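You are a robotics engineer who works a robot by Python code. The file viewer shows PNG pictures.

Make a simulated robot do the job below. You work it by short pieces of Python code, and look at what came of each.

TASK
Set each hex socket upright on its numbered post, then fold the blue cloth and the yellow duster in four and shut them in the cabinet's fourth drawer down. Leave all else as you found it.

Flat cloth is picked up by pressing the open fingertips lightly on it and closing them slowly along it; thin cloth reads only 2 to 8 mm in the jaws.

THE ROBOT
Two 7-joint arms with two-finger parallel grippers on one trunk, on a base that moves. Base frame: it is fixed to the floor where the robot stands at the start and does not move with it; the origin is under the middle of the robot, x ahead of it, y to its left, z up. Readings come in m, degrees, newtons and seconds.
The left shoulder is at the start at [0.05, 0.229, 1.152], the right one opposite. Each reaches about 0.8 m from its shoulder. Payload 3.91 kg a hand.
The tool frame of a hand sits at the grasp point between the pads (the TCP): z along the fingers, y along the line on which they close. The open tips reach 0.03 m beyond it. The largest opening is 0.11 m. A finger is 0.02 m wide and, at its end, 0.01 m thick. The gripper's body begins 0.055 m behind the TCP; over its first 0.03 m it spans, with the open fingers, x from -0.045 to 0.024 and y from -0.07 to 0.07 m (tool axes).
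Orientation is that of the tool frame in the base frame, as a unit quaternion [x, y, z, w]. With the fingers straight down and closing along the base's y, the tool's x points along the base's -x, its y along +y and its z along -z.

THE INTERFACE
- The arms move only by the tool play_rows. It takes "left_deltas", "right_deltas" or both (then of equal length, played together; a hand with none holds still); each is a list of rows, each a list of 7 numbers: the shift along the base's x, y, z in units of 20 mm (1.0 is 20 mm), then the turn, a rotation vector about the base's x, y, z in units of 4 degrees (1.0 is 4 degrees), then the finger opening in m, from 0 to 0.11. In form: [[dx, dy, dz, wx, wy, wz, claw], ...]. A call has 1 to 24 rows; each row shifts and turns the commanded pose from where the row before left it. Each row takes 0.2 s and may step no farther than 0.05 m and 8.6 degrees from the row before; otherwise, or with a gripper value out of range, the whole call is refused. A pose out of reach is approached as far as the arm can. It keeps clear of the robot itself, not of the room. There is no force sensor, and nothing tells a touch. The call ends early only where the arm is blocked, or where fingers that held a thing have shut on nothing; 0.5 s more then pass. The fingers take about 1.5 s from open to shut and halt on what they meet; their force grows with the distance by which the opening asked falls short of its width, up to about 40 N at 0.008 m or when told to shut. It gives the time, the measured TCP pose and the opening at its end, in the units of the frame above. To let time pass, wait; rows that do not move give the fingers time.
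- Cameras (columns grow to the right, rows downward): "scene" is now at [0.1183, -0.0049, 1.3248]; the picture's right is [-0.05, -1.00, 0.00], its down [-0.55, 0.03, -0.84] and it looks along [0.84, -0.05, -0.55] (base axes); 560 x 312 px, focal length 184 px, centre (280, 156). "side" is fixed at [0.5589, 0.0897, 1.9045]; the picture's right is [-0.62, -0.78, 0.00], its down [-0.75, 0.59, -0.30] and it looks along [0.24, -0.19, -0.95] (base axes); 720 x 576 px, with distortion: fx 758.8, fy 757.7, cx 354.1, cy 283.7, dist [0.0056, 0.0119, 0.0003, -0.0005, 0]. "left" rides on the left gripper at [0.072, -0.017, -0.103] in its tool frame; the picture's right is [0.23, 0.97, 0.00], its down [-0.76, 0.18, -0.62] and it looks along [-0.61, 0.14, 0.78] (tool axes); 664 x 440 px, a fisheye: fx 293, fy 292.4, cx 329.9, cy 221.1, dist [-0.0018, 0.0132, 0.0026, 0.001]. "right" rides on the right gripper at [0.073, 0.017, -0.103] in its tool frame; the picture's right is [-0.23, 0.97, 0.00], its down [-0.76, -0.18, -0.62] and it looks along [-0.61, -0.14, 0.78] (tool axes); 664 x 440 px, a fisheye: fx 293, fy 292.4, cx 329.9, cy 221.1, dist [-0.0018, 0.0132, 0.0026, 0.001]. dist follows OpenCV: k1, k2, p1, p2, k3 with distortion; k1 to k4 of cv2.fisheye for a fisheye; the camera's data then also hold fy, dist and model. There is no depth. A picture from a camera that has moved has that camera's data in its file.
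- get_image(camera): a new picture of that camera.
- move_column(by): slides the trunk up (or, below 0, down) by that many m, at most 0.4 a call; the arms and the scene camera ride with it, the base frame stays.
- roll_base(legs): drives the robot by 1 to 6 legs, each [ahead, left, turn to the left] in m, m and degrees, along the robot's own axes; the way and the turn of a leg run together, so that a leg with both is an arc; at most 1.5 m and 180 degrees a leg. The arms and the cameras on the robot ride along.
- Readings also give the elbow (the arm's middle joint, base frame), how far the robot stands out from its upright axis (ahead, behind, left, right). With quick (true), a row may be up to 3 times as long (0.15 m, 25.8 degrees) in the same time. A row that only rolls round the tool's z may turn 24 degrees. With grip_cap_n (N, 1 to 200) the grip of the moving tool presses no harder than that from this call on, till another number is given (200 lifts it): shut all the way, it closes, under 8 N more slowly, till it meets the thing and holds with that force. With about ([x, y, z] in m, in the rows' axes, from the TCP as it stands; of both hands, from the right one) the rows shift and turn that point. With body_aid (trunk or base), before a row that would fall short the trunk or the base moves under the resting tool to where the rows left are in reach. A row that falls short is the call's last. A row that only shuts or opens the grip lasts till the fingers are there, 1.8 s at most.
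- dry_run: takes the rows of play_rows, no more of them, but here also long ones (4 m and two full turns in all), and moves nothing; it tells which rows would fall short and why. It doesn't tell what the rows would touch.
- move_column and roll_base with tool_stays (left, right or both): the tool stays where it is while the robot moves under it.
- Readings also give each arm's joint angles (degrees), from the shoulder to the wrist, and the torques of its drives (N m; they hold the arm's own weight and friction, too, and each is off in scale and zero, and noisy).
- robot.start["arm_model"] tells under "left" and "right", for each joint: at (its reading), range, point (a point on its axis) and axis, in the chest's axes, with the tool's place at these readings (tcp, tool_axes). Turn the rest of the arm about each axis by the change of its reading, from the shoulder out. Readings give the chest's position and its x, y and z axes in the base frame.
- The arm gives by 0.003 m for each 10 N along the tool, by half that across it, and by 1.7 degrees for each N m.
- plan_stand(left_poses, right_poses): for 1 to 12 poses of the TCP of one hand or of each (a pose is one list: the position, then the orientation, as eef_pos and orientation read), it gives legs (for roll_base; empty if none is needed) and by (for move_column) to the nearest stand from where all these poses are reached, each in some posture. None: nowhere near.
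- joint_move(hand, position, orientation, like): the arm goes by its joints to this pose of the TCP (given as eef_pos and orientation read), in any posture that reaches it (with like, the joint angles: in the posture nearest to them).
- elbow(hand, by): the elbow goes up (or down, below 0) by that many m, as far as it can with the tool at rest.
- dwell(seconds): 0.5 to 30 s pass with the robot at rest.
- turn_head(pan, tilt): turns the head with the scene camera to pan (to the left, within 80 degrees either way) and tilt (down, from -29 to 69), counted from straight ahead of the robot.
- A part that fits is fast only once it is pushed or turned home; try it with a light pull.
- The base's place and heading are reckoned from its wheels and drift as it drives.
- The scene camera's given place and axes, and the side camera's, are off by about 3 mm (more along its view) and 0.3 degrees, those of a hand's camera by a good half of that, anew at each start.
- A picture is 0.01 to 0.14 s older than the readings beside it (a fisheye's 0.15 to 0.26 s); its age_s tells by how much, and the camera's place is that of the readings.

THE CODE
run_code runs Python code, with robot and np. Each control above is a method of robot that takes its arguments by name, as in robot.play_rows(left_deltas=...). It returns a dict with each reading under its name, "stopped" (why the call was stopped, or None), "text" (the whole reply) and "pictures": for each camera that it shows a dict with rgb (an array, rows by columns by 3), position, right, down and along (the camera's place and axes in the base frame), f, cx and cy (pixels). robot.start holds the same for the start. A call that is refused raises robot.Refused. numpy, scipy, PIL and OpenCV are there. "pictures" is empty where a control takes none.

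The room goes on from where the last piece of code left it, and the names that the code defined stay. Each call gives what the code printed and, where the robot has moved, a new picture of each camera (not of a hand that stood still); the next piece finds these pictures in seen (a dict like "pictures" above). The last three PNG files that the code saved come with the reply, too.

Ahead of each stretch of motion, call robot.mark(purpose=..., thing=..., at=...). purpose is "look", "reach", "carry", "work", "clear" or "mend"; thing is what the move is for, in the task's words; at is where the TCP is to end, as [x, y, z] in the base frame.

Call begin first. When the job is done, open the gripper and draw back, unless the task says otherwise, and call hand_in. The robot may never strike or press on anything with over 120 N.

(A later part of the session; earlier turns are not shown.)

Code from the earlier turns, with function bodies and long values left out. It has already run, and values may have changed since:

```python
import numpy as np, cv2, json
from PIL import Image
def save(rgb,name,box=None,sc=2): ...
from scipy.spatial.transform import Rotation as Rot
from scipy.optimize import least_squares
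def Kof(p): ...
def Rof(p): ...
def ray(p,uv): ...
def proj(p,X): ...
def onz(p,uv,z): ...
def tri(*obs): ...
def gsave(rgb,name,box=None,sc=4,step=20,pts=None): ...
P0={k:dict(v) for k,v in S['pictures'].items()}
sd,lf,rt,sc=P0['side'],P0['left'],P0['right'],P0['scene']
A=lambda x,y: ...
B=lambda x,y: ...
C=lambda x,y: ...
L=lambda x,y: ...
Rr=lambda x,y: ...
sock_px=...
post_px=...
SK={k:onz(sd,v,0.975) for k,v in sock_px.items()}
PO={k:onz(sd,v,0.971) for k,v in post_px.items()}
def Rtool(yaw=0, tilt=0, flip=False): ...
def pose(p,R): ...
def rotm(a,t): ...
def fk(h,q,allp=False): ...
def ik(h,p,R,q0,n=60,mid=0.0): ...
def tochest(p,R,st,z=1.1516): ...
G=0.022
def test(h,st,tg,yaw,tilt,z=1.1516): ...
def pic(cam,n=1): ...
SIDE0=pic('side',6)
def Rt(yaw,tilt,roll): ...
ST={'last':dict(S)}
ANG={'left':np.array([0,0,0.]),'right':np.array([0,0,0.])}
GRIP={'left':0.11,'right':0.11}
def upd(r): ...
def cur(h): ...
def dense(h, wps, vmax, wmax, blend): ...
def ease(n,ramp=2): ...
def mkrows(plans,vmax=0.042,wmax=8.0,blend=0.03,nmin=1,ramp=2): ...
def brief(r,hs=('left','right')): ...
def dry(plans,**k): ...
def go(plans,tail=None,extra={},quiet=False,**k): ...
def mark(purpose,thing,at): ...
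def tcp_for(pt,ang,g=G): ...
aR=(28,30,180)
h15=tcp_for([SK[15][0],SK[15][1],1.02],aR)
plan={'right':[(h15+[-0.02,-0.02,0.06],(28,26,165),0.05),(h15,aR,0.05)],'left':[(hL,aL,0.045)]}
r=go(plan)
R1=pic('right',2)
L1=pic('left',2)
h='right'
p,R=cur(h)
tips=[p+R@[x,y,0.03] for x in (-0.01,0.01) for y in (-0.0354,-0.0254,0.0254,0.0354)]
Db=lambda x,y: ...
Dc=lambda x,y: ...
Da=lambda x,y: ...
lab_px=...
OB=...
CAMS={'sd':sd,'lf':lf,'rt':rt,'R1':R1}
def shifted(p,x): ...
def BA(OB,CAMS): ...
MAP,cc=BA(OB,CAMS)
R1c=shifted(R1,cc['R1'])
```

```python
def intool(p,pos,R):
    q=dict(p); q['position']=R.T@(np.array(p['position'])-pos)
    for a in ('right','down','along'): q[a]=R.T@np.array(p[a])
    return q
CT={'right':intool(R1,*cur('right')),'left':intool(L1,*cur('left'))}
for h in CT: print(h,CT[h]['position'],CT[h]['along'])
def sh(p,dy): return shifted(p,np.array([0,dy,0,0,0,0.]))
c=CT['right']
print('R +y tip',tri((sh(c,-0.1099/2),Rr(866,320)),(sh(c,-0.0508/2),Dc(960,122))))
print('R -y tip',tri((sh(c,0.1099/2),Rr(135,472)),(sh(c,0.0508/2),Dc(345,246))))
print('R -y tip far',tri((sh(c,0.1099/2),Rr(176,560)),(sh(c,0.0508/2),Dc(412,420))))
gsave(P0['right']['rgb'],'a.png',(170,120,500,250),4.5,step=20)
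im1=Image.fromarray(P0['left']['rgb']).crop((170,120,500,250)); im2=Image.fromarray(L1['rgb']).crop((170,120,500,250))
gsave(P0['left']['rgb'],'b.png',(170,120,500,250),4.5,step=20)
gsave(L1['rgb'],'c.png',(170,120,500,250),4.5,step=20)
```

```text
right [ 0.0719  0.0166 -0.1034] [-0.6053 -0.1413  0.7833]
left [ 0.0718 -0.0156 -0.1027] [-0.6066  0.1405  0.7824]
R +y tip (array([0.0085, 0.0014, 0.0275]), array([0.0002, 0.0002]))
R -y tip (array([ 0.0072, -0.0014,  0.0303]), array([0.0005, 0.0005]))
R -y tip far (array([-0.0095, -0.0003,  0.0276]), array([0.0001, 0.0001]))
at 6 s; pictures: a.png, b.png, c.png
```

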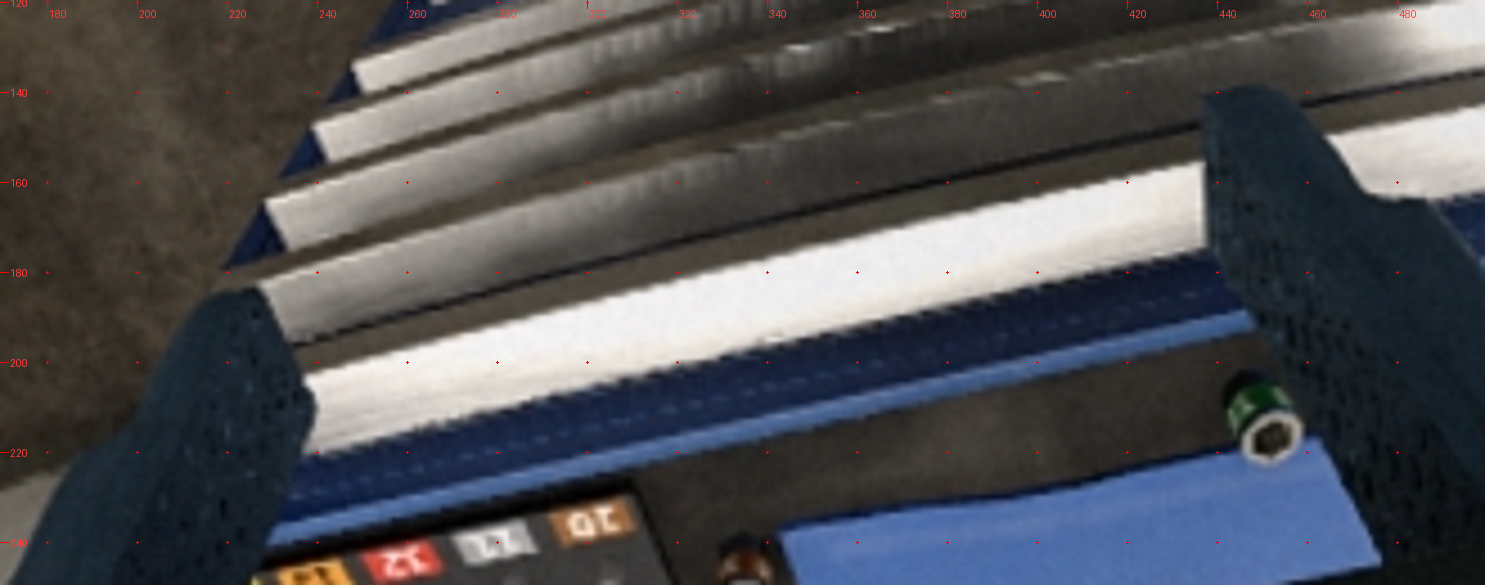

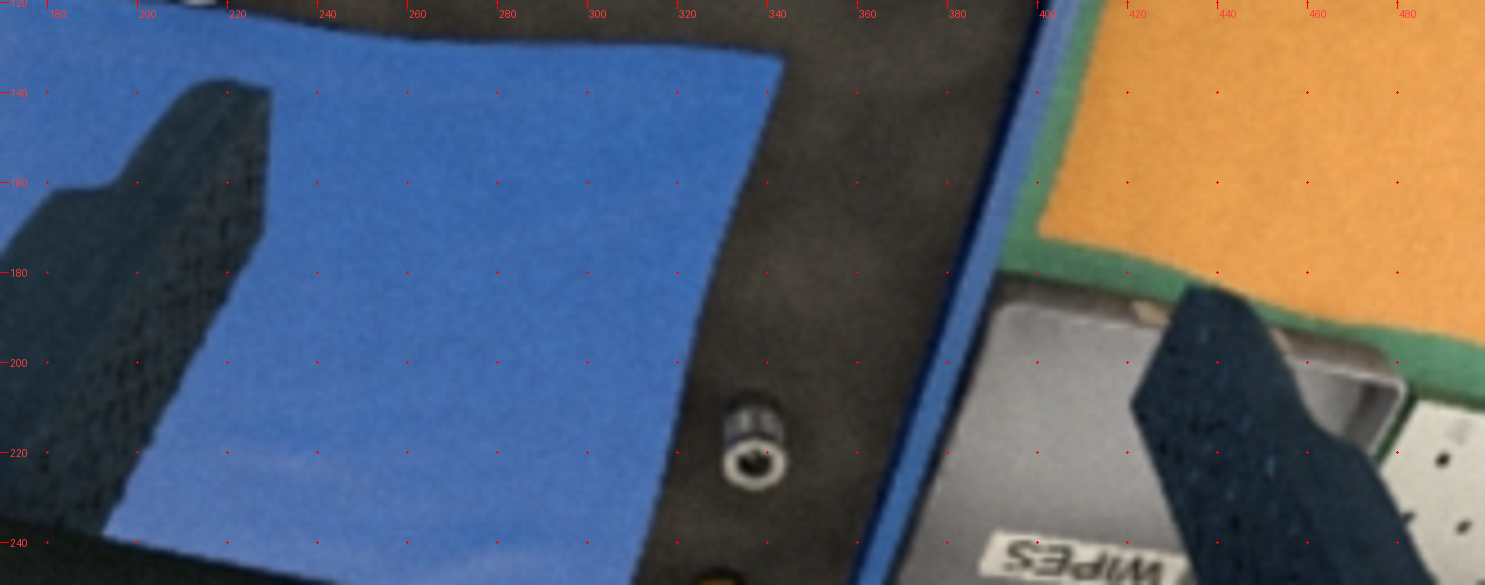

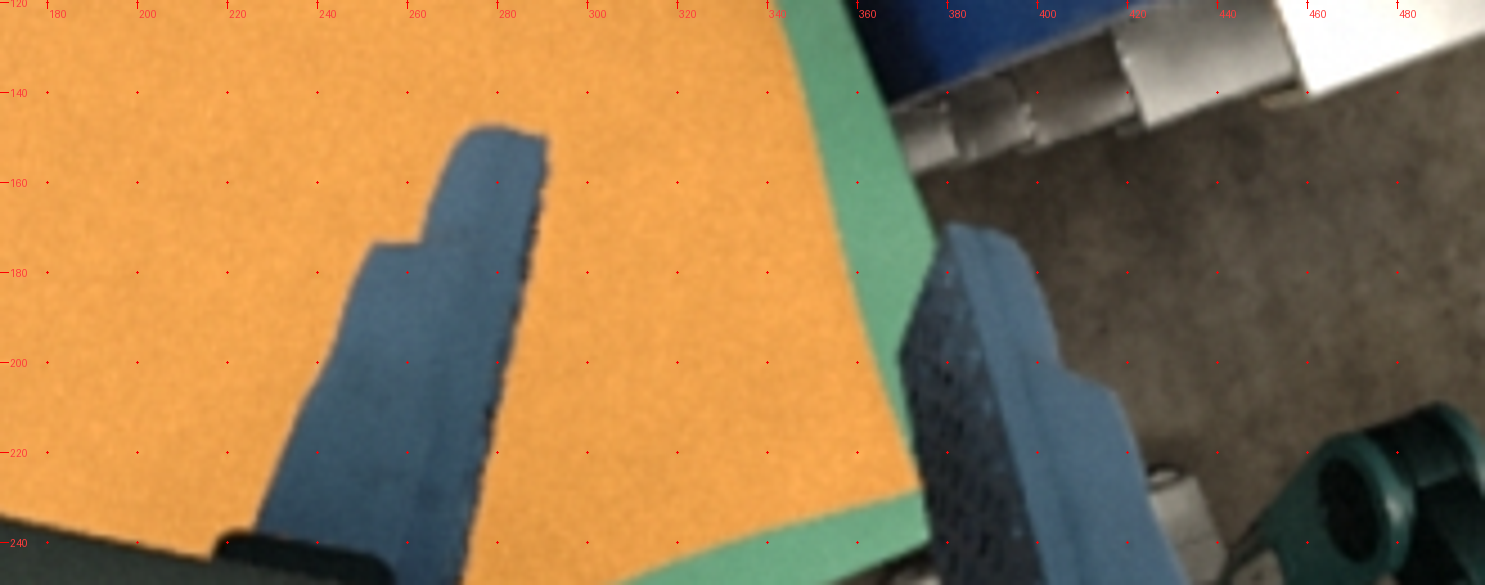

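```python
s=onz(R1,Dc(684,357),0.9807); print(s)
tg=tcp_for([s[0],s[1],0.972],aR)
mark("reach","hex socket 15",tg)
r=go({'right':[(tg+[0,0,0.025],aR,0.04),(tg,aR,0.036)]},vmax=0.02,tail=[0.0],extra=dict(grip_cap_n=20))
R2=pic('right',2)
gsave(R2['rgb'],'a.png',(230,110,440,260),5,step=20)
```

```text
[ 0.5308 -0.0051  0.9807]
right 6 rows; off mm [ 0.5 -1.  -0.2] deg [-0.02 -0.37  0.14]
t 8.7 stopped: None
  right [ 0.5216 -0.0112  0.9909] gap 0.0192 q [ 121.   15. -128.  100.  -91.   40.   59.] tau [13.82  1.81  5.27 -2.94 -0.33 -0.22 -0.1 ]
at 9 s; pictures: scene, right, side, a.png
```

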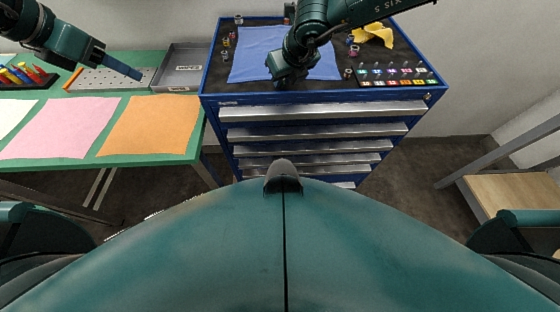

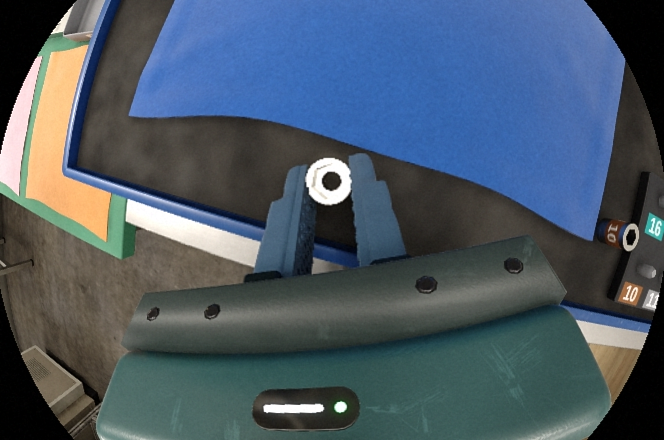

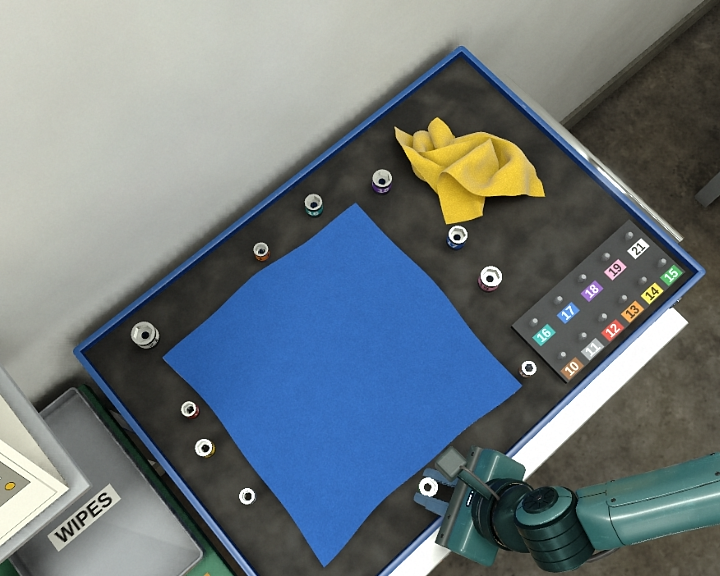

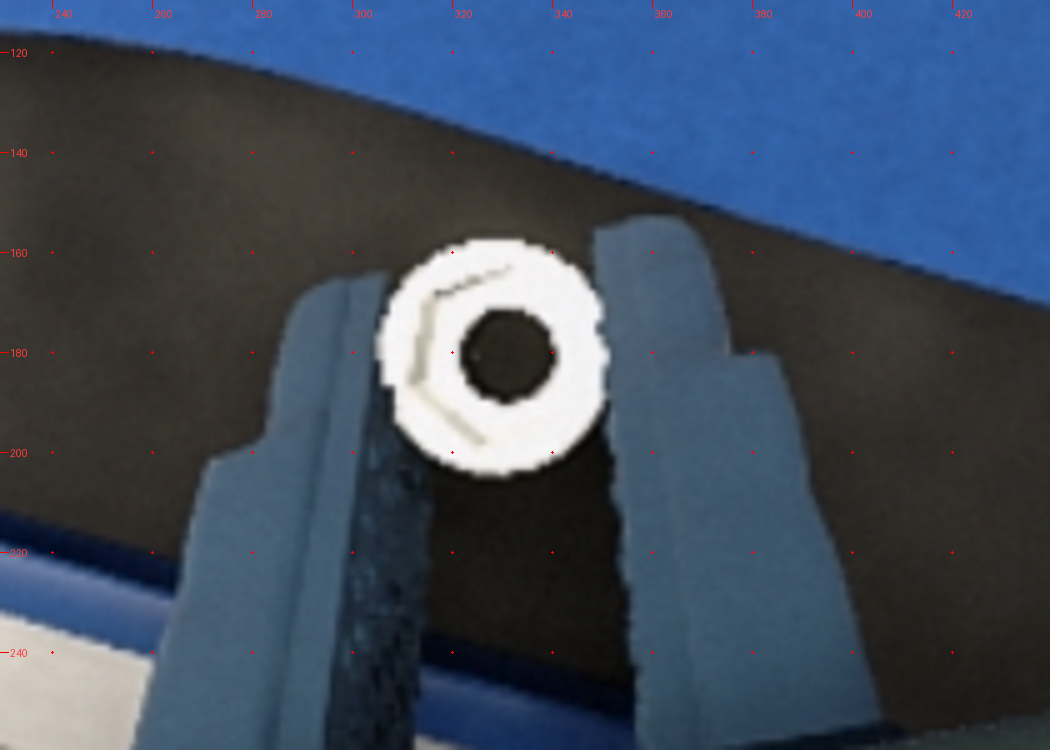

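```python
aP=(3,30,180)
p,R=cur('right')
hv=tcp_for([0.557,-0.4263,1.006],aP)
mark("carry","hex socket 15",hv)
r=go({'right':[(p+[0,0,0.06],aR,None,0.7),(hv+[0,0,0.03],aP,None),(hv,aP,None,0.5)]},blend=0.025)
R3=pic('right',2)
gsave(R3['rgb'],'a.png',(60,20,460,280),3.6,step=20)
```

```text
right 15 rows; off mm [-0.1 -0.  -0.9] deg [-0.05 -0.02 -0.17]
t 12.1 stopped: None
  right [ 0.5459 -0.4269  1.0242] gap 0.0192 q [ 121.   70. -123.   92.  -90.   58.   20.] tau [10.78 -5.62  7.01 -1.73 -0.2  -0.61 -0.12]
at 12 s; pictures: scene, right, side, a.png
```

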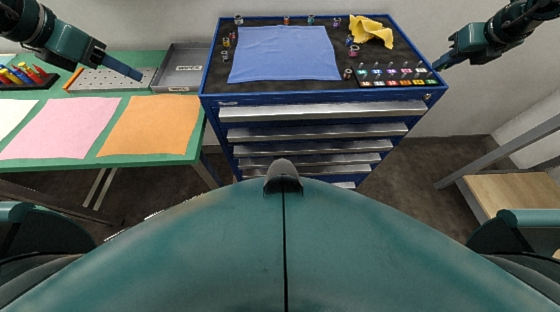

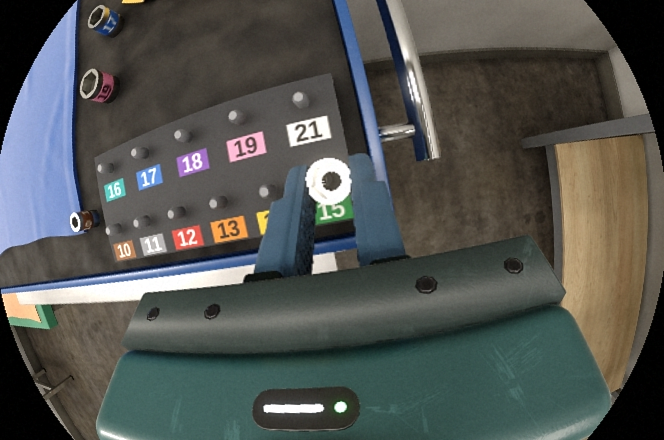

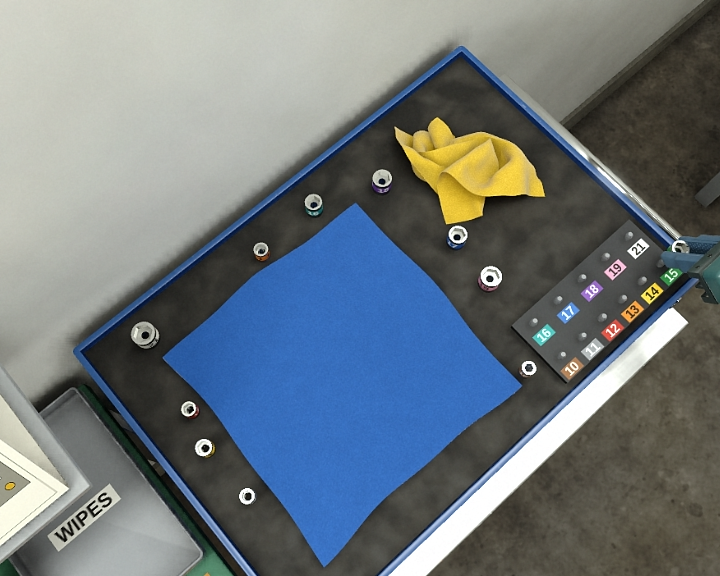

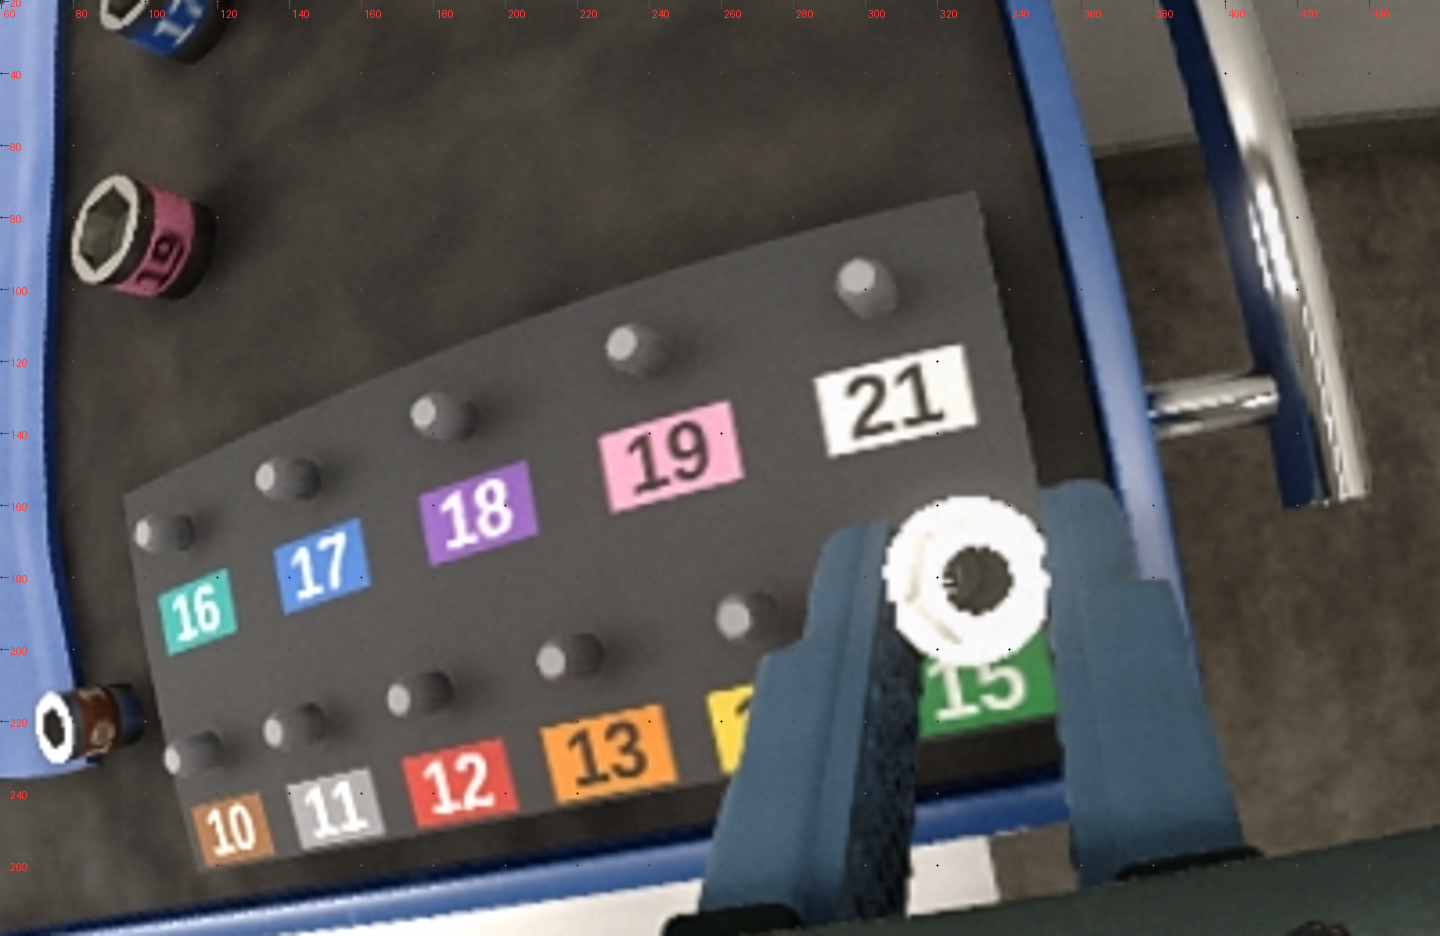

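```python
De=lambda x,y:(60+x/3.6-.5,20+y/3.6-.5)
r3=dict(p21=De(856,274),p19=De(622,343),p18=De(425,412),p17=De(266,477),p16=De(143,532),p14=De(733,619),p13=De(552,662),p12=De(400,699),p11=De(275,731),p10=De(174,759),
 l21=De(895,401),l19=De(671,456),l18=De(479,513),l17=De(322,566),l16=De(197,612),l13=De(610,753),l12=De(461,783),l11=De(336,808),l10=De(233,830),s10=De(55,724),s19=De(105,229))
CAMS['R3']=R3; OB+=[('R3',n,v) for n,v in r3.items()]
MAP,cc=BA(OB,CAMS)
fr=np.array([MAP['p%d'%k][:2] for k in (10,11,12,13,14,15)]); bk=np.array([MAP['p%d'%k][:2] for k in (16,17,18,19,21)])
print(np.linalg.norm(np.diff(fr,axis=0),axis=1),np.linalg.norm(np.diff(bk,axis=0),axis=1))
for arr,ks,pre in ((None,(10,11,12,13,14,15),'p'),(None,(16,17,18,19,21),'p'),(None,(10,11,12,13,14,15),'l'),(None,(16,17,18,19,21),'l')):
    arr=np.array([MAP[pre+str(k)][:2] for k in ks]); i=np.arange(len(ks)); co=np.polyfit(i,arr,1); fit=np.outer(i,co[0])+co[1]
    print(pre,co[0],np.degrees(np.arctan2(co[0][0],-co[0][1])),(1000*(fit-arr)).round(2).ravel())
    for k,f in zip(ks,fit): MAP[pre+str(k)][:2]=f
def boardfit(p,obs,verbose=True):
    # correction of the camera pose so that it agrees with MAP; returns a function MAP -> told frame
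    ns=list(obs); X=np.array([MAP[n] for n in ns]); U=np.array([obs[n] for n in ns])
    f=lambda x:np.r_[((proj(shifted(p,x),X)-U)/0.4).ravel(),x[:3]/0.03,x[3:5]/np.radians(0.4),x[5]/np.radians(2)]
    s=least_squares(f,np.zeros(6),loss='soft_l1',x_scale=0.001); x=s.x
    if verbose: print('fit',len(ns),'pts; shift',(x[:3]*1000).round(1),'rot',np.degrees(x[3:]).round(2),'rms',(0.4*np.sqrt(np.mean(f(x)[:-6]**2))).round(2))
    Rm=Rot.from_rotvec(x[3:]).as_matrix(); o=np.array(p['position'])
    return (lambda Y:Rm.T@(np.array(Y)-o-x[:3])+o),x
T,x=boardfit(R3,{k:v for k,v in r3.items() if k[0]!='s'})
p,R=cur('right')
print('post told',T(MAP['p15']),'board',T(np.r_[MAP['p15'][:2],MAP['l15'][2]]),'px',proj(R3,T(MAP['p15'])),De(950,580))
top=onz(R3,De(967,580),p[2]-0.0102); bot=onz(R3,De(978,580),p[2]-0.030); print('socket top',top,'bore',bot,'tcp',p)
```

```text
levels cloth,label,post,socket [0.9611 0.9643 0.9779 0.9806] rms px 0.1939637385372499
sd [-0.2587 -0.2227 -2.9101] [ 0.0771  0.2894 -0.2175]
lf [-5.6708  0.7708  2.5723] [-0.1215 -0.143  -0.1741]
rt [0.2315 0.4175 0.3679] [ 0.1807  0.0222 -0.0345]
R1 [ 2.413   1.4411 -0.8347] [-0.1441 -0.1354  0.3011]
R3 [ 0.8283 -3.357   0.5859] [-0.3461  0.0425  0.0679]
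[0.0371 0.0372 0.037  0.0367 0.0375] [0.044  0.0445 0.0439 0.0438]
p [ 0.0017 -0.037 ] 2.6836427125334392 [-0.09 -0.06  0.06  0.   -0.03  0.14  0.16  0.07 -0.04 -0.29 -0.06  0.13]
p [ 0.0021 -0.044 ] 2.790734699906818 [-0.18 -0.09  0.11 -0.12  0.14  0.3   0.11  0.09 -0.17 -0.19]
l [ 0.0019 -0.0372] 2.8766329487479454 [-0.06 -0.04 -0.05  0.05  0.08 -0.01  0.14  0.04 -0.01 -0.04 -0.1   0.  ]
l [ 0.002  -0.0441] 2.5891986672305554 [-0.02 -0.17  0.08  0.01 -0.04  0.25 -0.07  0.15  0.05 -0.24]
fit 19 pts; shift [ 0.3 -3.3  0.9] rot [-0.41 -0.09  0.04] rms 0.2
post told [ 0.5585 -0.4182  0.9772] board [ 0.5584 -0.4181  0.9635] px [321.6729 179.15  ] (323.38888888888886, 180.61111111111111)
socket top [ 0.5572 -0.4264  1.014 ] bore [ 0.5568 -0.4256  0.9942] tcp [ 0.5459 -0.4269  1.0242]
at 12 s; pictures: none, as the robot has not moved
```

```python
p,R=cur('right'); tg=p+[0.0014,0.008,-0.008]
mark("carry","hex socket 15",tg)
r=go({'right':[(tg,aP,None)]},vmax=0.012)
R4=pic('right',3)
gsave(R4['rgb'],'a.png',(270,130,390,230),8,step=10)
```

```text
right 3 rows; off mm [-0.3  1.3 -0.2] deg [-0.05  0.09 -0.17]
t 13.1 stopped: None
  right [ 0.547  -0.4176  1.016 ] gap 0.0192 q [ 120.   69. -123.   94.  -91.   56.   22.] tau [11.09 -4.46  7.05 -1.3  -0.2  -0.58 -0.08]
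at 13 s; pictures: scene, right, side, a.png
```

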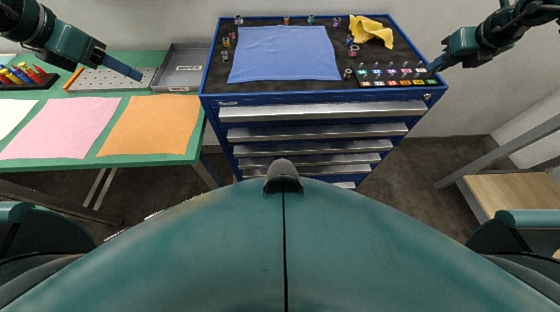

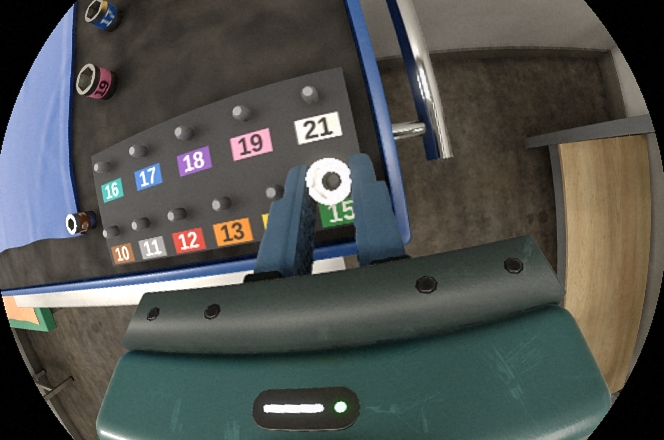

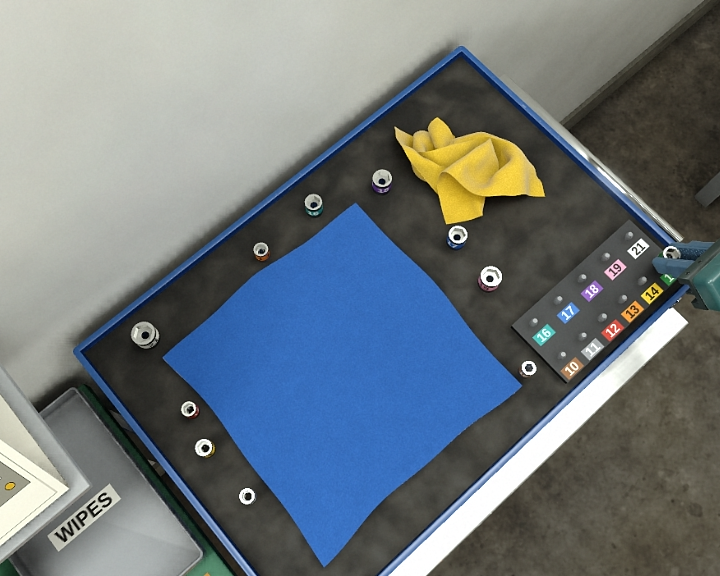

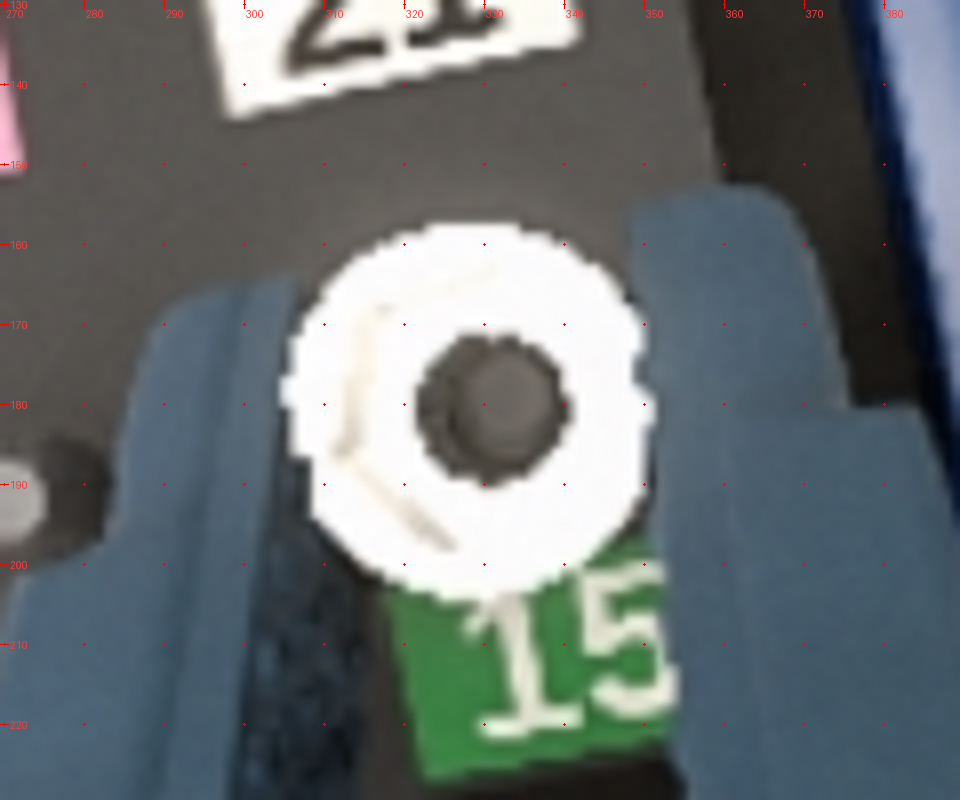

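```python
def jac(h):
    q=np.array(ST['last'][h+'_joint angles']); pp,RR,pts,axs=fk(h,q,True)
    return np.r_[np.cross(axs,pp-pts).T,axs.T]
tau0=np.array(ST['last']['right_joint torques'])
p,R=cur('right'); tg=p+[0.0003,0,-0.018]
mark("carry","hex socket 15",tg)
r=go({'right':[(tg,aP,None)]},vmax=0.005)
tau=np.array(r['right_joint torques']); print('ext force ~',-np.linalg.lstsq(jac('right')[:3].T,tau-tau0,rcond=None)[0])
R5=pic('right',3)
gsave(R5['rgb'],'a.png',(270,130,390,230),8,step=10)
```

```text
right 6 rows; off mm [ 0.  -0.6  2.7] deg [-0.01 -0.16 -0.28]
t 14.5 stopped: None
  right [ 0.5473 -0.4182  1.0007] gap 0.0192 q [ 118.   69. -123.   94.  -92.   54.   23.] tau [ 8.77 -4.39  6.09 -0.89 -0.18 -0.41 -0.03]
ext force ~ [-1.3481 -0.6541  4.3575]
at 15 s; pictures: scene, right, side, a.png
```

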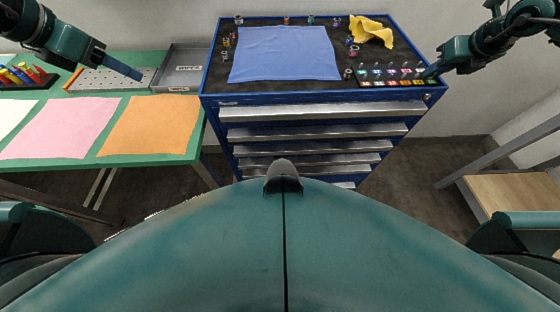

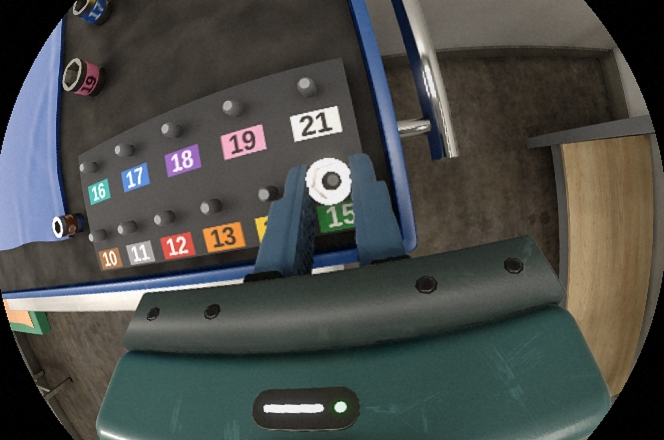

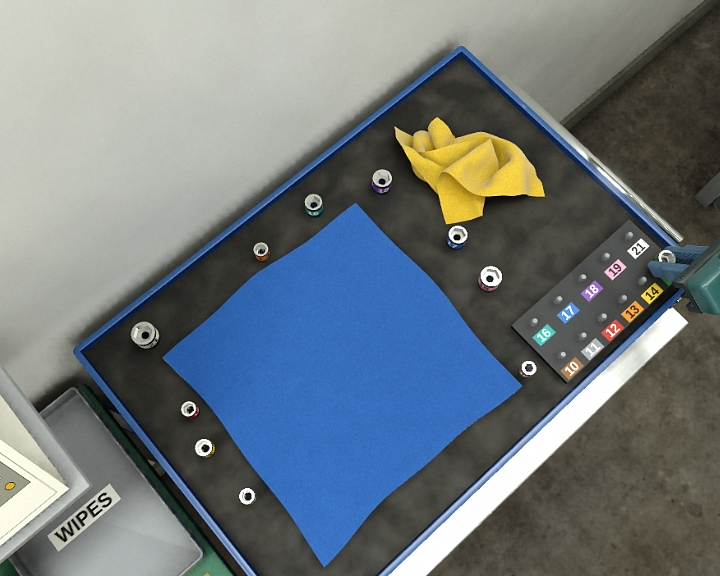

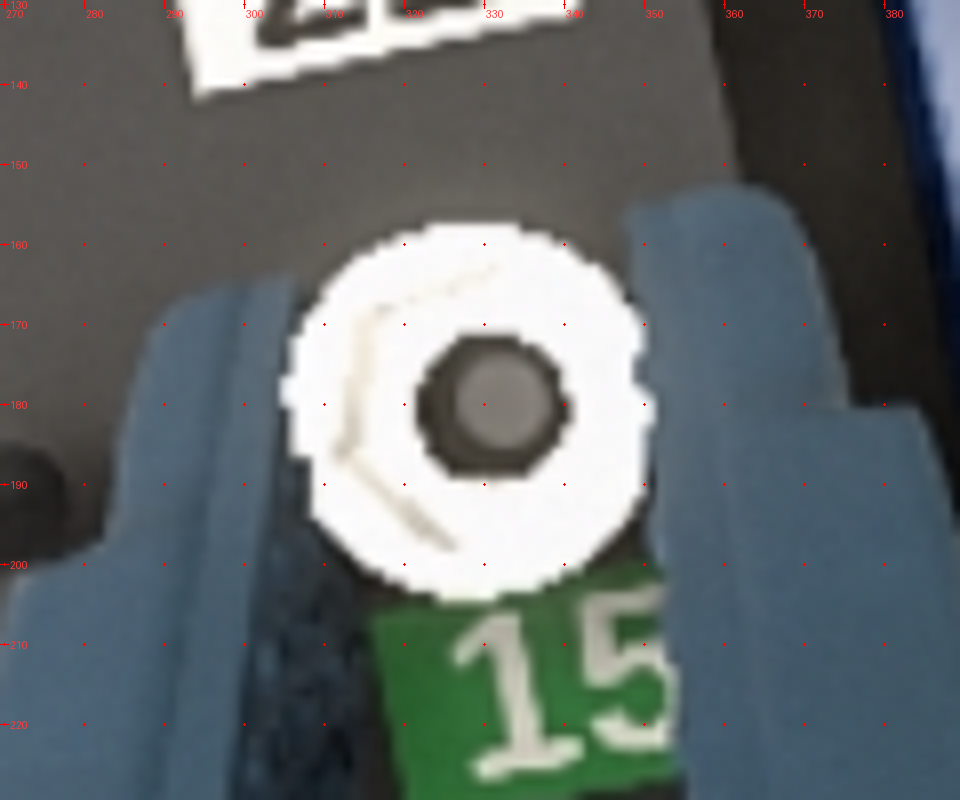

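```python
R1c=shifted(R1,cc['R1']); zl=MAP['l10'][2]
for tp,bt in ((Db(419,484),Db(386,486)),(Db(267,1030),Db(237,1018))):
    X=onz(R1c,tp,zl); e=[(np.linalg.norm(proj(R1c,X-[0,0,t])-bt),t) for t in np.arange(0.002,0.015,0.0002)]; print('thick',min(e))
from scipy.ndimage import map_coordinates, gaussian_filter
bu=MAP['p10']-MAP['p15']; bu=bu/np.linalg.norm(bu); bv=np.cross(bu,[0,0,1.])   # bu: along row (+y), bv: inward (+x)
def rectify(p,c,z,w,h,res=0.0004):
    a=np.arange(-w/2,w/2+1e-9,res); b=np.arange(-h/2,h/2+1e-9,res); aa,bb=np.meshgrid(a,b)
    X=np.r_[c[:2],z]-aa[...,None]*bu-bb[...,None]*bv; uv=proj(p,X.reshape(-1,3)).reshape(aa.shape+(2,)).astype(np.float32)
    return cv2.remap(p['rgb'],uv[...,0],uv[...,1],cv2.INTER_CUBIC).astype(np.float32)
# label templates from the well fitted pictures
R3c=shifted(R3,cc['R3']); sdc=shifted(SIDE0,cc['sd'])
TPL={}
for k in SK:
    src=R3c if k not in (14,15) else sdc
    TPL[k]=rectify(src,MAP['l%d'%k],zl,0.034,0.024)
def findlabels(p,x0=np.zeros(6),srch=0.024,thr=0.72):
    pc=shifted(p,x0); obs={}; 
    for k in SK:
        c=MAP['l%d'%k]; u=proj(pc,c)
        if not(10<u[0]<654 and 8<u[1]<300): continue
        im=rectify(pc,c,zl,0.034+srch,0.024+srch); m=cv2.matchTemplate(im,TPL[k],cv2.TM_CCOEFF_NORMED); _,v,_,(i,j)=cv2.minMaxLoc(m)
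        if v<thr or i in(0,m.shape[1]-1) or j in (0,m.shape[0]-1): continue
        di=0.5*(m[j,i-1]-m[j,i+1])/(m[j,i-1]-2*m[j,i]+m[j,i+1]); dj=0.5*(m[j-1,i]-m[j+1,i])/(m[j-1,i]-2*m[j,i]+m[j+1,i])
        X=c-((i+di)*0.0004-srch/2)*bu-((j+dj)*0.0004-srch/2)*bv; obs['l%d'%k]=proj(pc,X)
    return obs
def board(p,x0=np.zeros(6),verbose=True):
    o=findlabels(p,x0,0.032,0.65); T,x=boardfit(p,o,False)
    o=findlabels(p,x,0.006,0.85); T,x=boardfit(p,o,verbose)
    if verbose: print('   labels',list(o))
    return T,x
for nm,pp in (('R3',R3),('R4',R4),('R5',R5)):
    T,x=board(pp); print(nm,T(MAP['p15']),T(np.r_[MAP['p15'][:2],zl]),proj(pp,T(MAP['p15'])))
Image.fromarray(np.hstack([TPL[k] for k in TPL]).clip(0,255).astype(np.uint8)).save('a.png')
```

```text
thick (np.float64(0.7332289311789224), np.float64(0.008600000000000003))
thick (np.float64(1.01962438474944), np.float64(0.008600000000000003))
fit 9 pts; shift [ 0.8 -3.6  0.3] rot [-0.25  0.03  0.08] rms 0.04
   labels ['l10', 'l11', 'l12', 'l13', 'l16', 'l17', 'l18', 'l19', 'l21']
R3 [ 0.5584 -0.4184  0.9777] [ 0.5584 -0.4183  0.9641] [321.7853 179.2829]
fit 9 pts; shift [ 0.5 -5.4 -1.6] rot [-0.2   0.01  0.04] rms 0.04
   labels ['l10', 'l11', 'l12', 'l13', 'l16', 'l17', 'l18', 'l19', 'l21']
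R4 [ 0.5586 -0.4167  0.9796] [ 0.5586 -0.4167  0.9659] [332.9827 179.1564]
fit 9 pts; shift [ 0.8 -3.5 -1.8] rot [-0.34  0.06  0.09] rms 0.04
   labels ['l10', 'l11', 'l12', 'l13', 'l16', 'l17', 'l18', 'l19', 'l21']
R5 [ 0.5585 -0.4184  0.9798] [ 0.5585 -0.4183  0.9662] [332.1928 179.8756]
at 15 s; pictures: a.png
```

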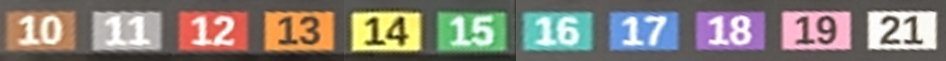

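```python
DIA={10:0.018,11:0.018,12:0.019,13:0.0195,14:0.021,15:0.022,16:0.0235,17:0.0245,18:0.0255,19:0.0275,21:0.030}
def findrim(p,c,r0,srch=0.012,dr=0.0025,res=0.00025):
    w=2*(r0+srch+0.006); im=rectify(p,c,c[2],w,w,res).min(2); im=gaussian_filter(np.sqrt(np.clip(im,0,255)),1.2); n=im.shape[0]; m=(n-1)/2
    th=np.linspace(0,2*np.pi,72,endpoint=False); cs,sn=np.cos(th),np.sin(th)
    def score(x,y,r):
        a=map_coordinates(im,[y+(r-2.5)*sn,x+(r-2.5)*cs],order=1)-map_coordinates(im,[y+(r+2.5)*sn,x+(r+2.5)*cs],order=1)
        return np.mean(np.sign(a)*np.sqrt(abs(a)+0.3))
    best=max((score(m+i,m+j,r),m+i,m+j,r) for i in np.arange(-srch/res,srch/res+1,2.5) for j in np.arange(-srch/res,srch/res+1,2.5) for r in np.arange((r0-dr)/res,(r0+dr)/res+.1,2.5))
    x,y,r=best[1:]
    for it in range(2):
        rr=np.arange(r-5,r+5.01,0.25); pr=np.array([map_coordinates(im,[y+rr*s_,x+rr*c_],order=3)**2 for c_,s_ in zip(cs,sn)]); g=-np.gradient(pr,axis=1); e=rr[g.argmax(1)]; wt=np.sqrt(np.clip(g.max(1),0,None)/g.max())
        px,py=x+e*cs,y+e*sn
        x,y,r=least_squares(lambda v:wt*(np.hypot(px-v[0],py-v[1])-v[2]),[x,y,r],loss='cauchy',f_scale=0.7).x
    X=np.array(c)-(x-m)*res*bu-(y-m)*res*bv; return X,r*res,best[0]
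def circ(X,r,n=16): return [X+r*np.array([np.cos(t),np.sin(t),0]) for t in np.linspace(0,2*np.pi,n,endpoint=False)]
def view(p,X,pts=None,name='a.png',w=130,h=100,sc=4):
    u=proj(p,X); gsave(p['rgb'],name,(u[0]-w/2,u[1]-h/2,u[0]+w/2,u[1]+h/2),sc,step=0,pts=None if pts is None else proj(p,pts))
p,R=cur('right'); print(findrim(R5,np.r_[(p+G*R[:,2])[:2],p[2]-0.0102],0.011,0.004))
k=10; a10=(3,30,180)
hv=tcp_for([MAP['s10'][0]-0.001,MAP['s10'][1],1.018],a10)
mark("clear","hex socket 15",p+[0,0,0.05])
r=upd(robot.play_rows(right_deltas=[[0,0,0,0,0,0,0.029]])); GRIP['right']=0.029
mark("reach","hex socket 10",hv)
p,R=cur('right')
r=go({'right':[(p+[0,0,0.055],aP,0.029,0.6),(hv+[0,0,0.015],a10,0.034),(hv,a10,0.034,0.6)]},blend=0.02)
Q=pic('right',2); T,x=board(Q); X,rad,scv=findrim(Q,T(MAP['s10']),DIA[10]/2); print(T(MAP['s10']),X,rad*2,scv)
view(Q,X,circ(X,rad))
```

```text
(array([ 0.5583, -0.4177,  0.9905]), np.float64(0.01098553969573013), np.float32(2.383856))
right 10 rows; off mm [ 0.3 -0.3 -0.4] deg [ 0.06  0.21 -0.14]
t 17.6 stopped: None
  right [ 0.5527 -0.1929  1.0367] gap 0.0322 q [ 119.   42. -119.  103.  -97.   60.   60.] tau [13.25 -1.49  6.54 -2.65 -0.34 -0.26 -0.14]
fit 10 pts; shift [ 0.8  0.9 -0.3] rot [-0.37 -0.38  0.06] rms 0.18
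   labels ['l11', 'l12', 'l13', 'l14', 'l15', 'l16', 'l17', 'l18', 'l19', 'l21']
[ 0.5624 -0.1918  0.9811] [ 0.5621 -0.1913  0.9811] 0.017843060181497755 2.6789105
at 18 s; pictures: scene, right, side, a.png
```

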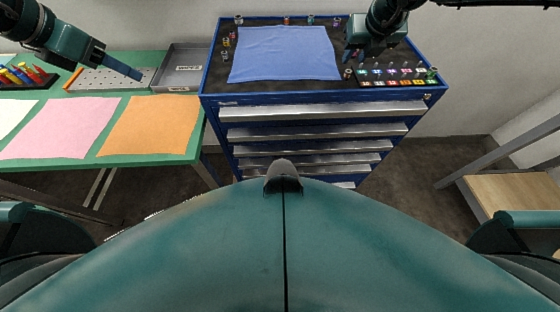

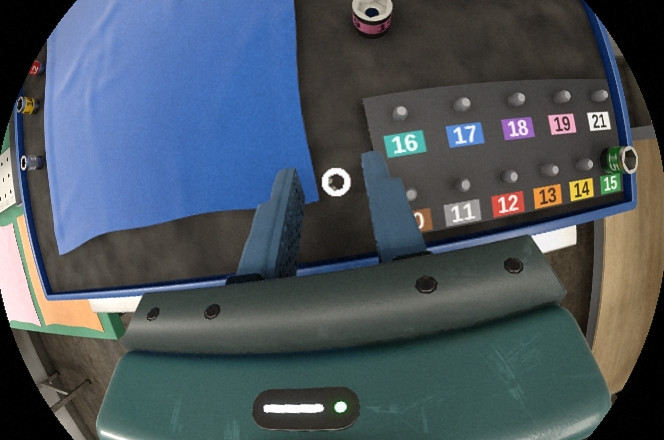

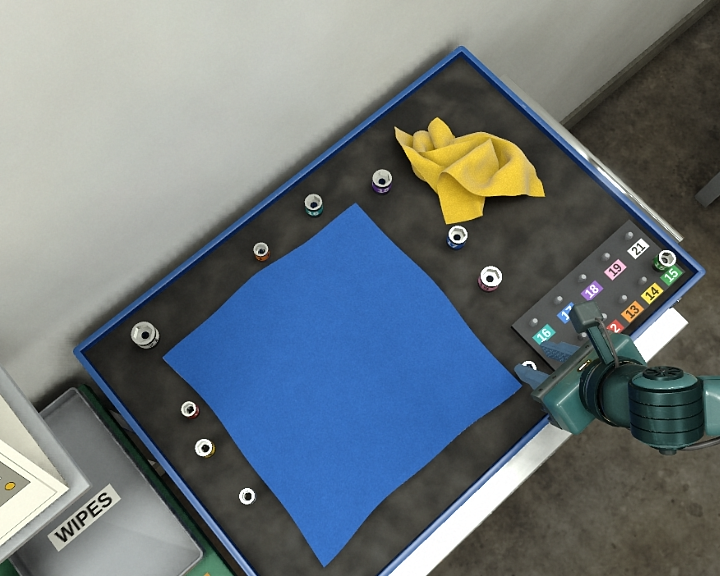

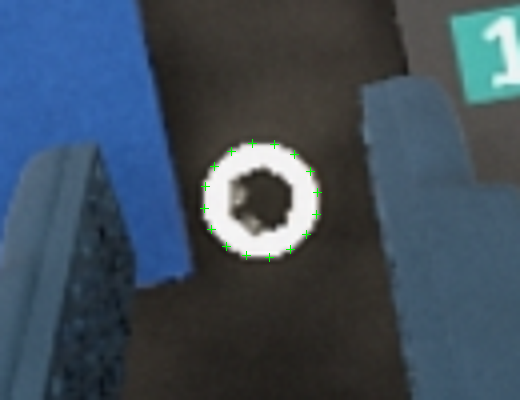

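```python
HS=0.0248   # socket height
HOLD={}
def grab(h,k,X,ang,up=0.0,clear=0.011):
    tg=tcp_for([X[0],X[1],X[2]-0.0087+up],ang); g=DIA[k]+clear
    mark("reach","hex socket %d"%k,tg)
    r=go({h:[(tg+[0,0,0.022],ang,g),(tg,ang,g)]},vmax=0.022,blend=0.012,tail=[0.0],extra=dict(grip_cap_n=20))
    p,R=cur(h); HOLD[h]=dict(k=k,dtop=p[2]-X[2]); return r
def carry(h,k,post,ang,via=None,lift=0.055):
    # post: tip of the post in the arm's told frame
    p,R=cur(h); hv=tcp_for([post[0],post[1],0],ang); hv[2]=post[2]+0.008+HS+HOLD[h]['dtop']
    mark("carry","hex socket %d"%k,hv)
    w=[(p+[0,0,lift],ANG[h].copy(),None,0.7)]+(via or [])+[(hv+[0,0,0.03],ang,None),(hv,ang,None,0.45)]
    return go({h:w},blend=0.025)
def aim(h,x0=np.zeros(6),name='a.png'):
    k=HOLD[h]['k']; Q=pic(h,3); T,x=board(Q,x0); p,R=cur(h)
    X,rad,scv=findrim(Q,np.r_[(p+G*R[:,2])[:2],p[2]-HOLD[h]['dtop']],DIA[k]/2,0.005)
    post=T(MAP['p%d'%k]); zb=T(np.r_[MAP['p%d'%k][:2],zl])[2]
    d=np.r_[post[:2]-X[:2],zb-(X[2]-HS)]
    print('socket',X,'D',round(rad*2,4),'gap',ST['last'][h+'_finger_gap'],'post',post,'delta mm',(d*1000).round(1))
    view(Q,X,circ(X,rad)+[post],name,110,90,5); HOLD[h].update(d=d,x=x,post=post); return d
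grab('right',10,X,a10,up=0.004,clear=0.010)
carry('right',10,T(MAP['p10']),aP)
d=aim('right')
```

```text
right 5 rows; off mm [0.3 0.6 0.4] deg [ 0.04 -0.16 -0.02]
t 19.9 stopped: None
  right [ 0.5515 -0.1913  0.9958] gap 0.0157 q [ 115.   42. -121.  104. -103.   57.   65.] tau [13.38 -2.16  6.46 -2.47 -0.44 -0.19 -0.1 ]
right 7 rows; off mm [-0.5 -0.3  0.1] deg [ 0.15 -0.15  0.01]
t 21.7 stopped: None
  right [ 0.5369 -0.2381  1.0258] gap 0.0154 q [ 120.   50. -122.  107.  -99.   59.   57.] tau [12.12 -2.58  6.59 -1.92 -0.5  -0.42 -0.05]
fit 10 pts; shift [ 1.5 -0.2  0.3] rot [-0.42 -0.21  0.11] rms 0.27
   labels ['l11', 'l12', 'l13', 'l14', 'l15', 'l16', 'l17', 'l18', 'l19', 'l21']
socket [ 0.5477 -0.2376  1.0111] D 0.0179 gap 0.0154 post [ 0.5483 -0.2361  0.9777] delta mm [  0.6   1.5 -22.2]
at 22 s; pictures: scene, right, side, a.png
```

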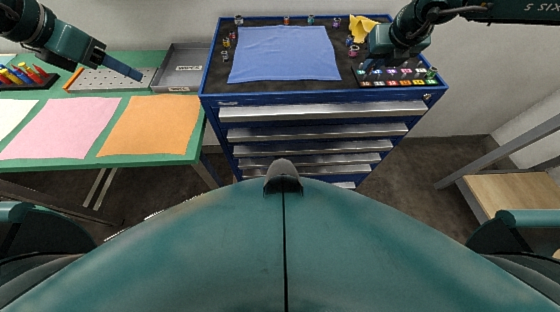

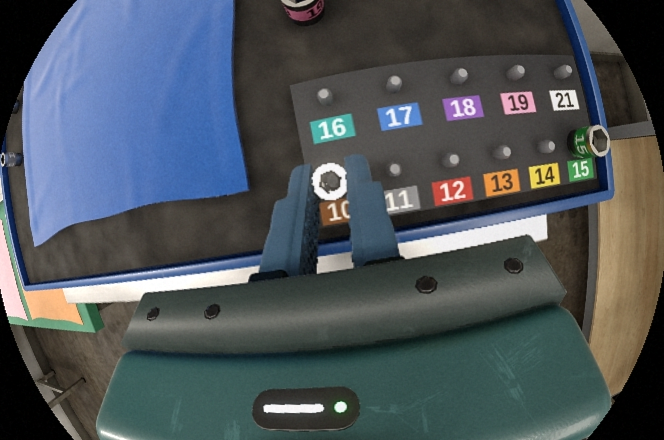

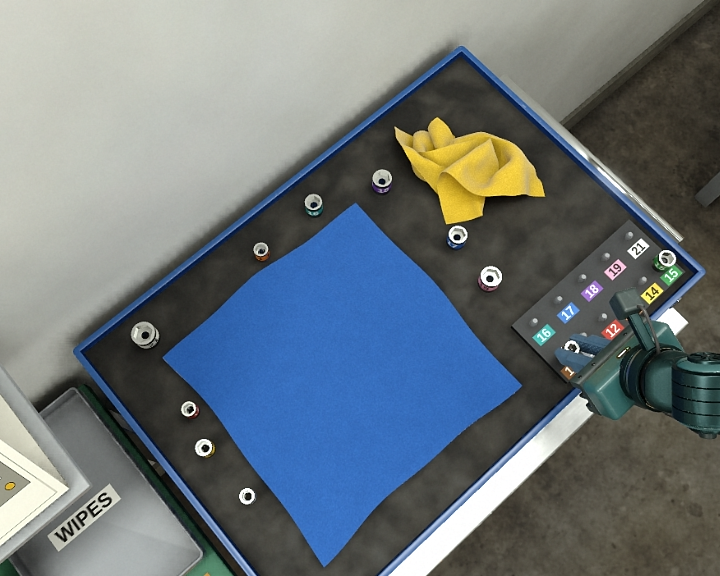

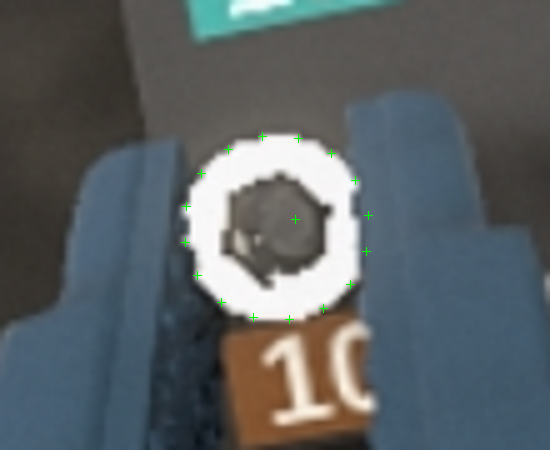

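```python
def seat(h,extra=0.0003):
    k=HOLD[h]['k']; d=HOLD[h]['d']; p,R=cur(h); tg=p+d-[0,0,extra]; tau0=np.array(ST['last'][h+'_joint torques'])
    mark("carry","hex socket %d"%k,tg)
    n1=max(2,int(np.ceil(np.linalg.norm(d[:2])/0.004))); g=GRIP[h]; rows=[]
    w=np.ones(n1); 
    if n1>2: w[-1]=0.5
    w/=w.sum()
    for f in w: rows.append([d[0]*f/0.02,d[1]*f/0.02,-0.0045*f/0.02,0,0,0,g])
    rest=d[2]-extra+0.0045
    for f in (0.14,0.2,0.26,0.24,0.16): rows.append([0,0,rest*f/0.02,0,0,0,g])
    r=upd(robot.play_rows(**{h+'_deltas':[[float(v) for v in a] for a in rows]})); brief(r,[h])
    p,R=cur(h); tau=np.array(r[h+'_joint torques'])
    print('short by mm',((p-tg)*1000).round(1),'ext force ~',(-np.linalg.lstsq(jac(h)[:3].T,tau-tau0,rcond=None)[0]).round(1))
    Q=pic(h,2); T,x=board(Q,HOLD[h]['x']); X,rad,scv=findrim(Q,np.r_[(p+G*R[:,2])[:2],p[2]-HOLD[h]['dtop']],DIA[k]/2,0.005)
    post=T(MAP['p%d'%k]); zb=T(np.r_[MAP['p%d'%k][:2],zl])[2]; e=np.r_[X[:2]-post[:2],X[2]-HS-zb]
    print('socket base minus post foot mm',(e*1000).round(1),'D',round(rad*2,4)); view(Q,X,[post],'b.png',110,90,4); HOLD[h]['x']=x; return e,T
Q=pic('right',3); o=findlabels(Q,HOLD['right']['x'],0.006,0.85); o.pop('l14'); o.pop('l15'); T,x=boardfit(Q,o)
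for k in (14,15): TPL[k]=rectify(shifted(Q,x),MAP['l%d'%k],zl,0.034,0.024)
e,T=seat('right')
```

```text
fit 8 pts; shift [ 1.2 -0.3  0.3] rot [-0.37 -0.31  0.05] rms 0.26
t 23.4 stopped: None
  right [ 0.5378 -0.2364  1.0054] gap 0.0154 q [ 118.   50. -122.  108. -103.   57.   59.] tau [10.18 -2.16  5.   -1.2  -0.17 -0.25 -0.06]
short by mm [0.3 0.2 2.1] ext force ~ [1.6 0.7 3.4]
fit 10 pts; shift [ 1.  -0.7 -0.7] rot [-0.36 -0.3   0.06] rms 0.23
   labels ['l11', 'l12', 'l13', 'l14', 'l15', 'l16', 'l17', 'l18', 'l19', 'l21']
socket base minus post foot mm [0.1 0.2 0.8] D 0.0179
at 23 s; pictures: scene, right, side, b.png
```

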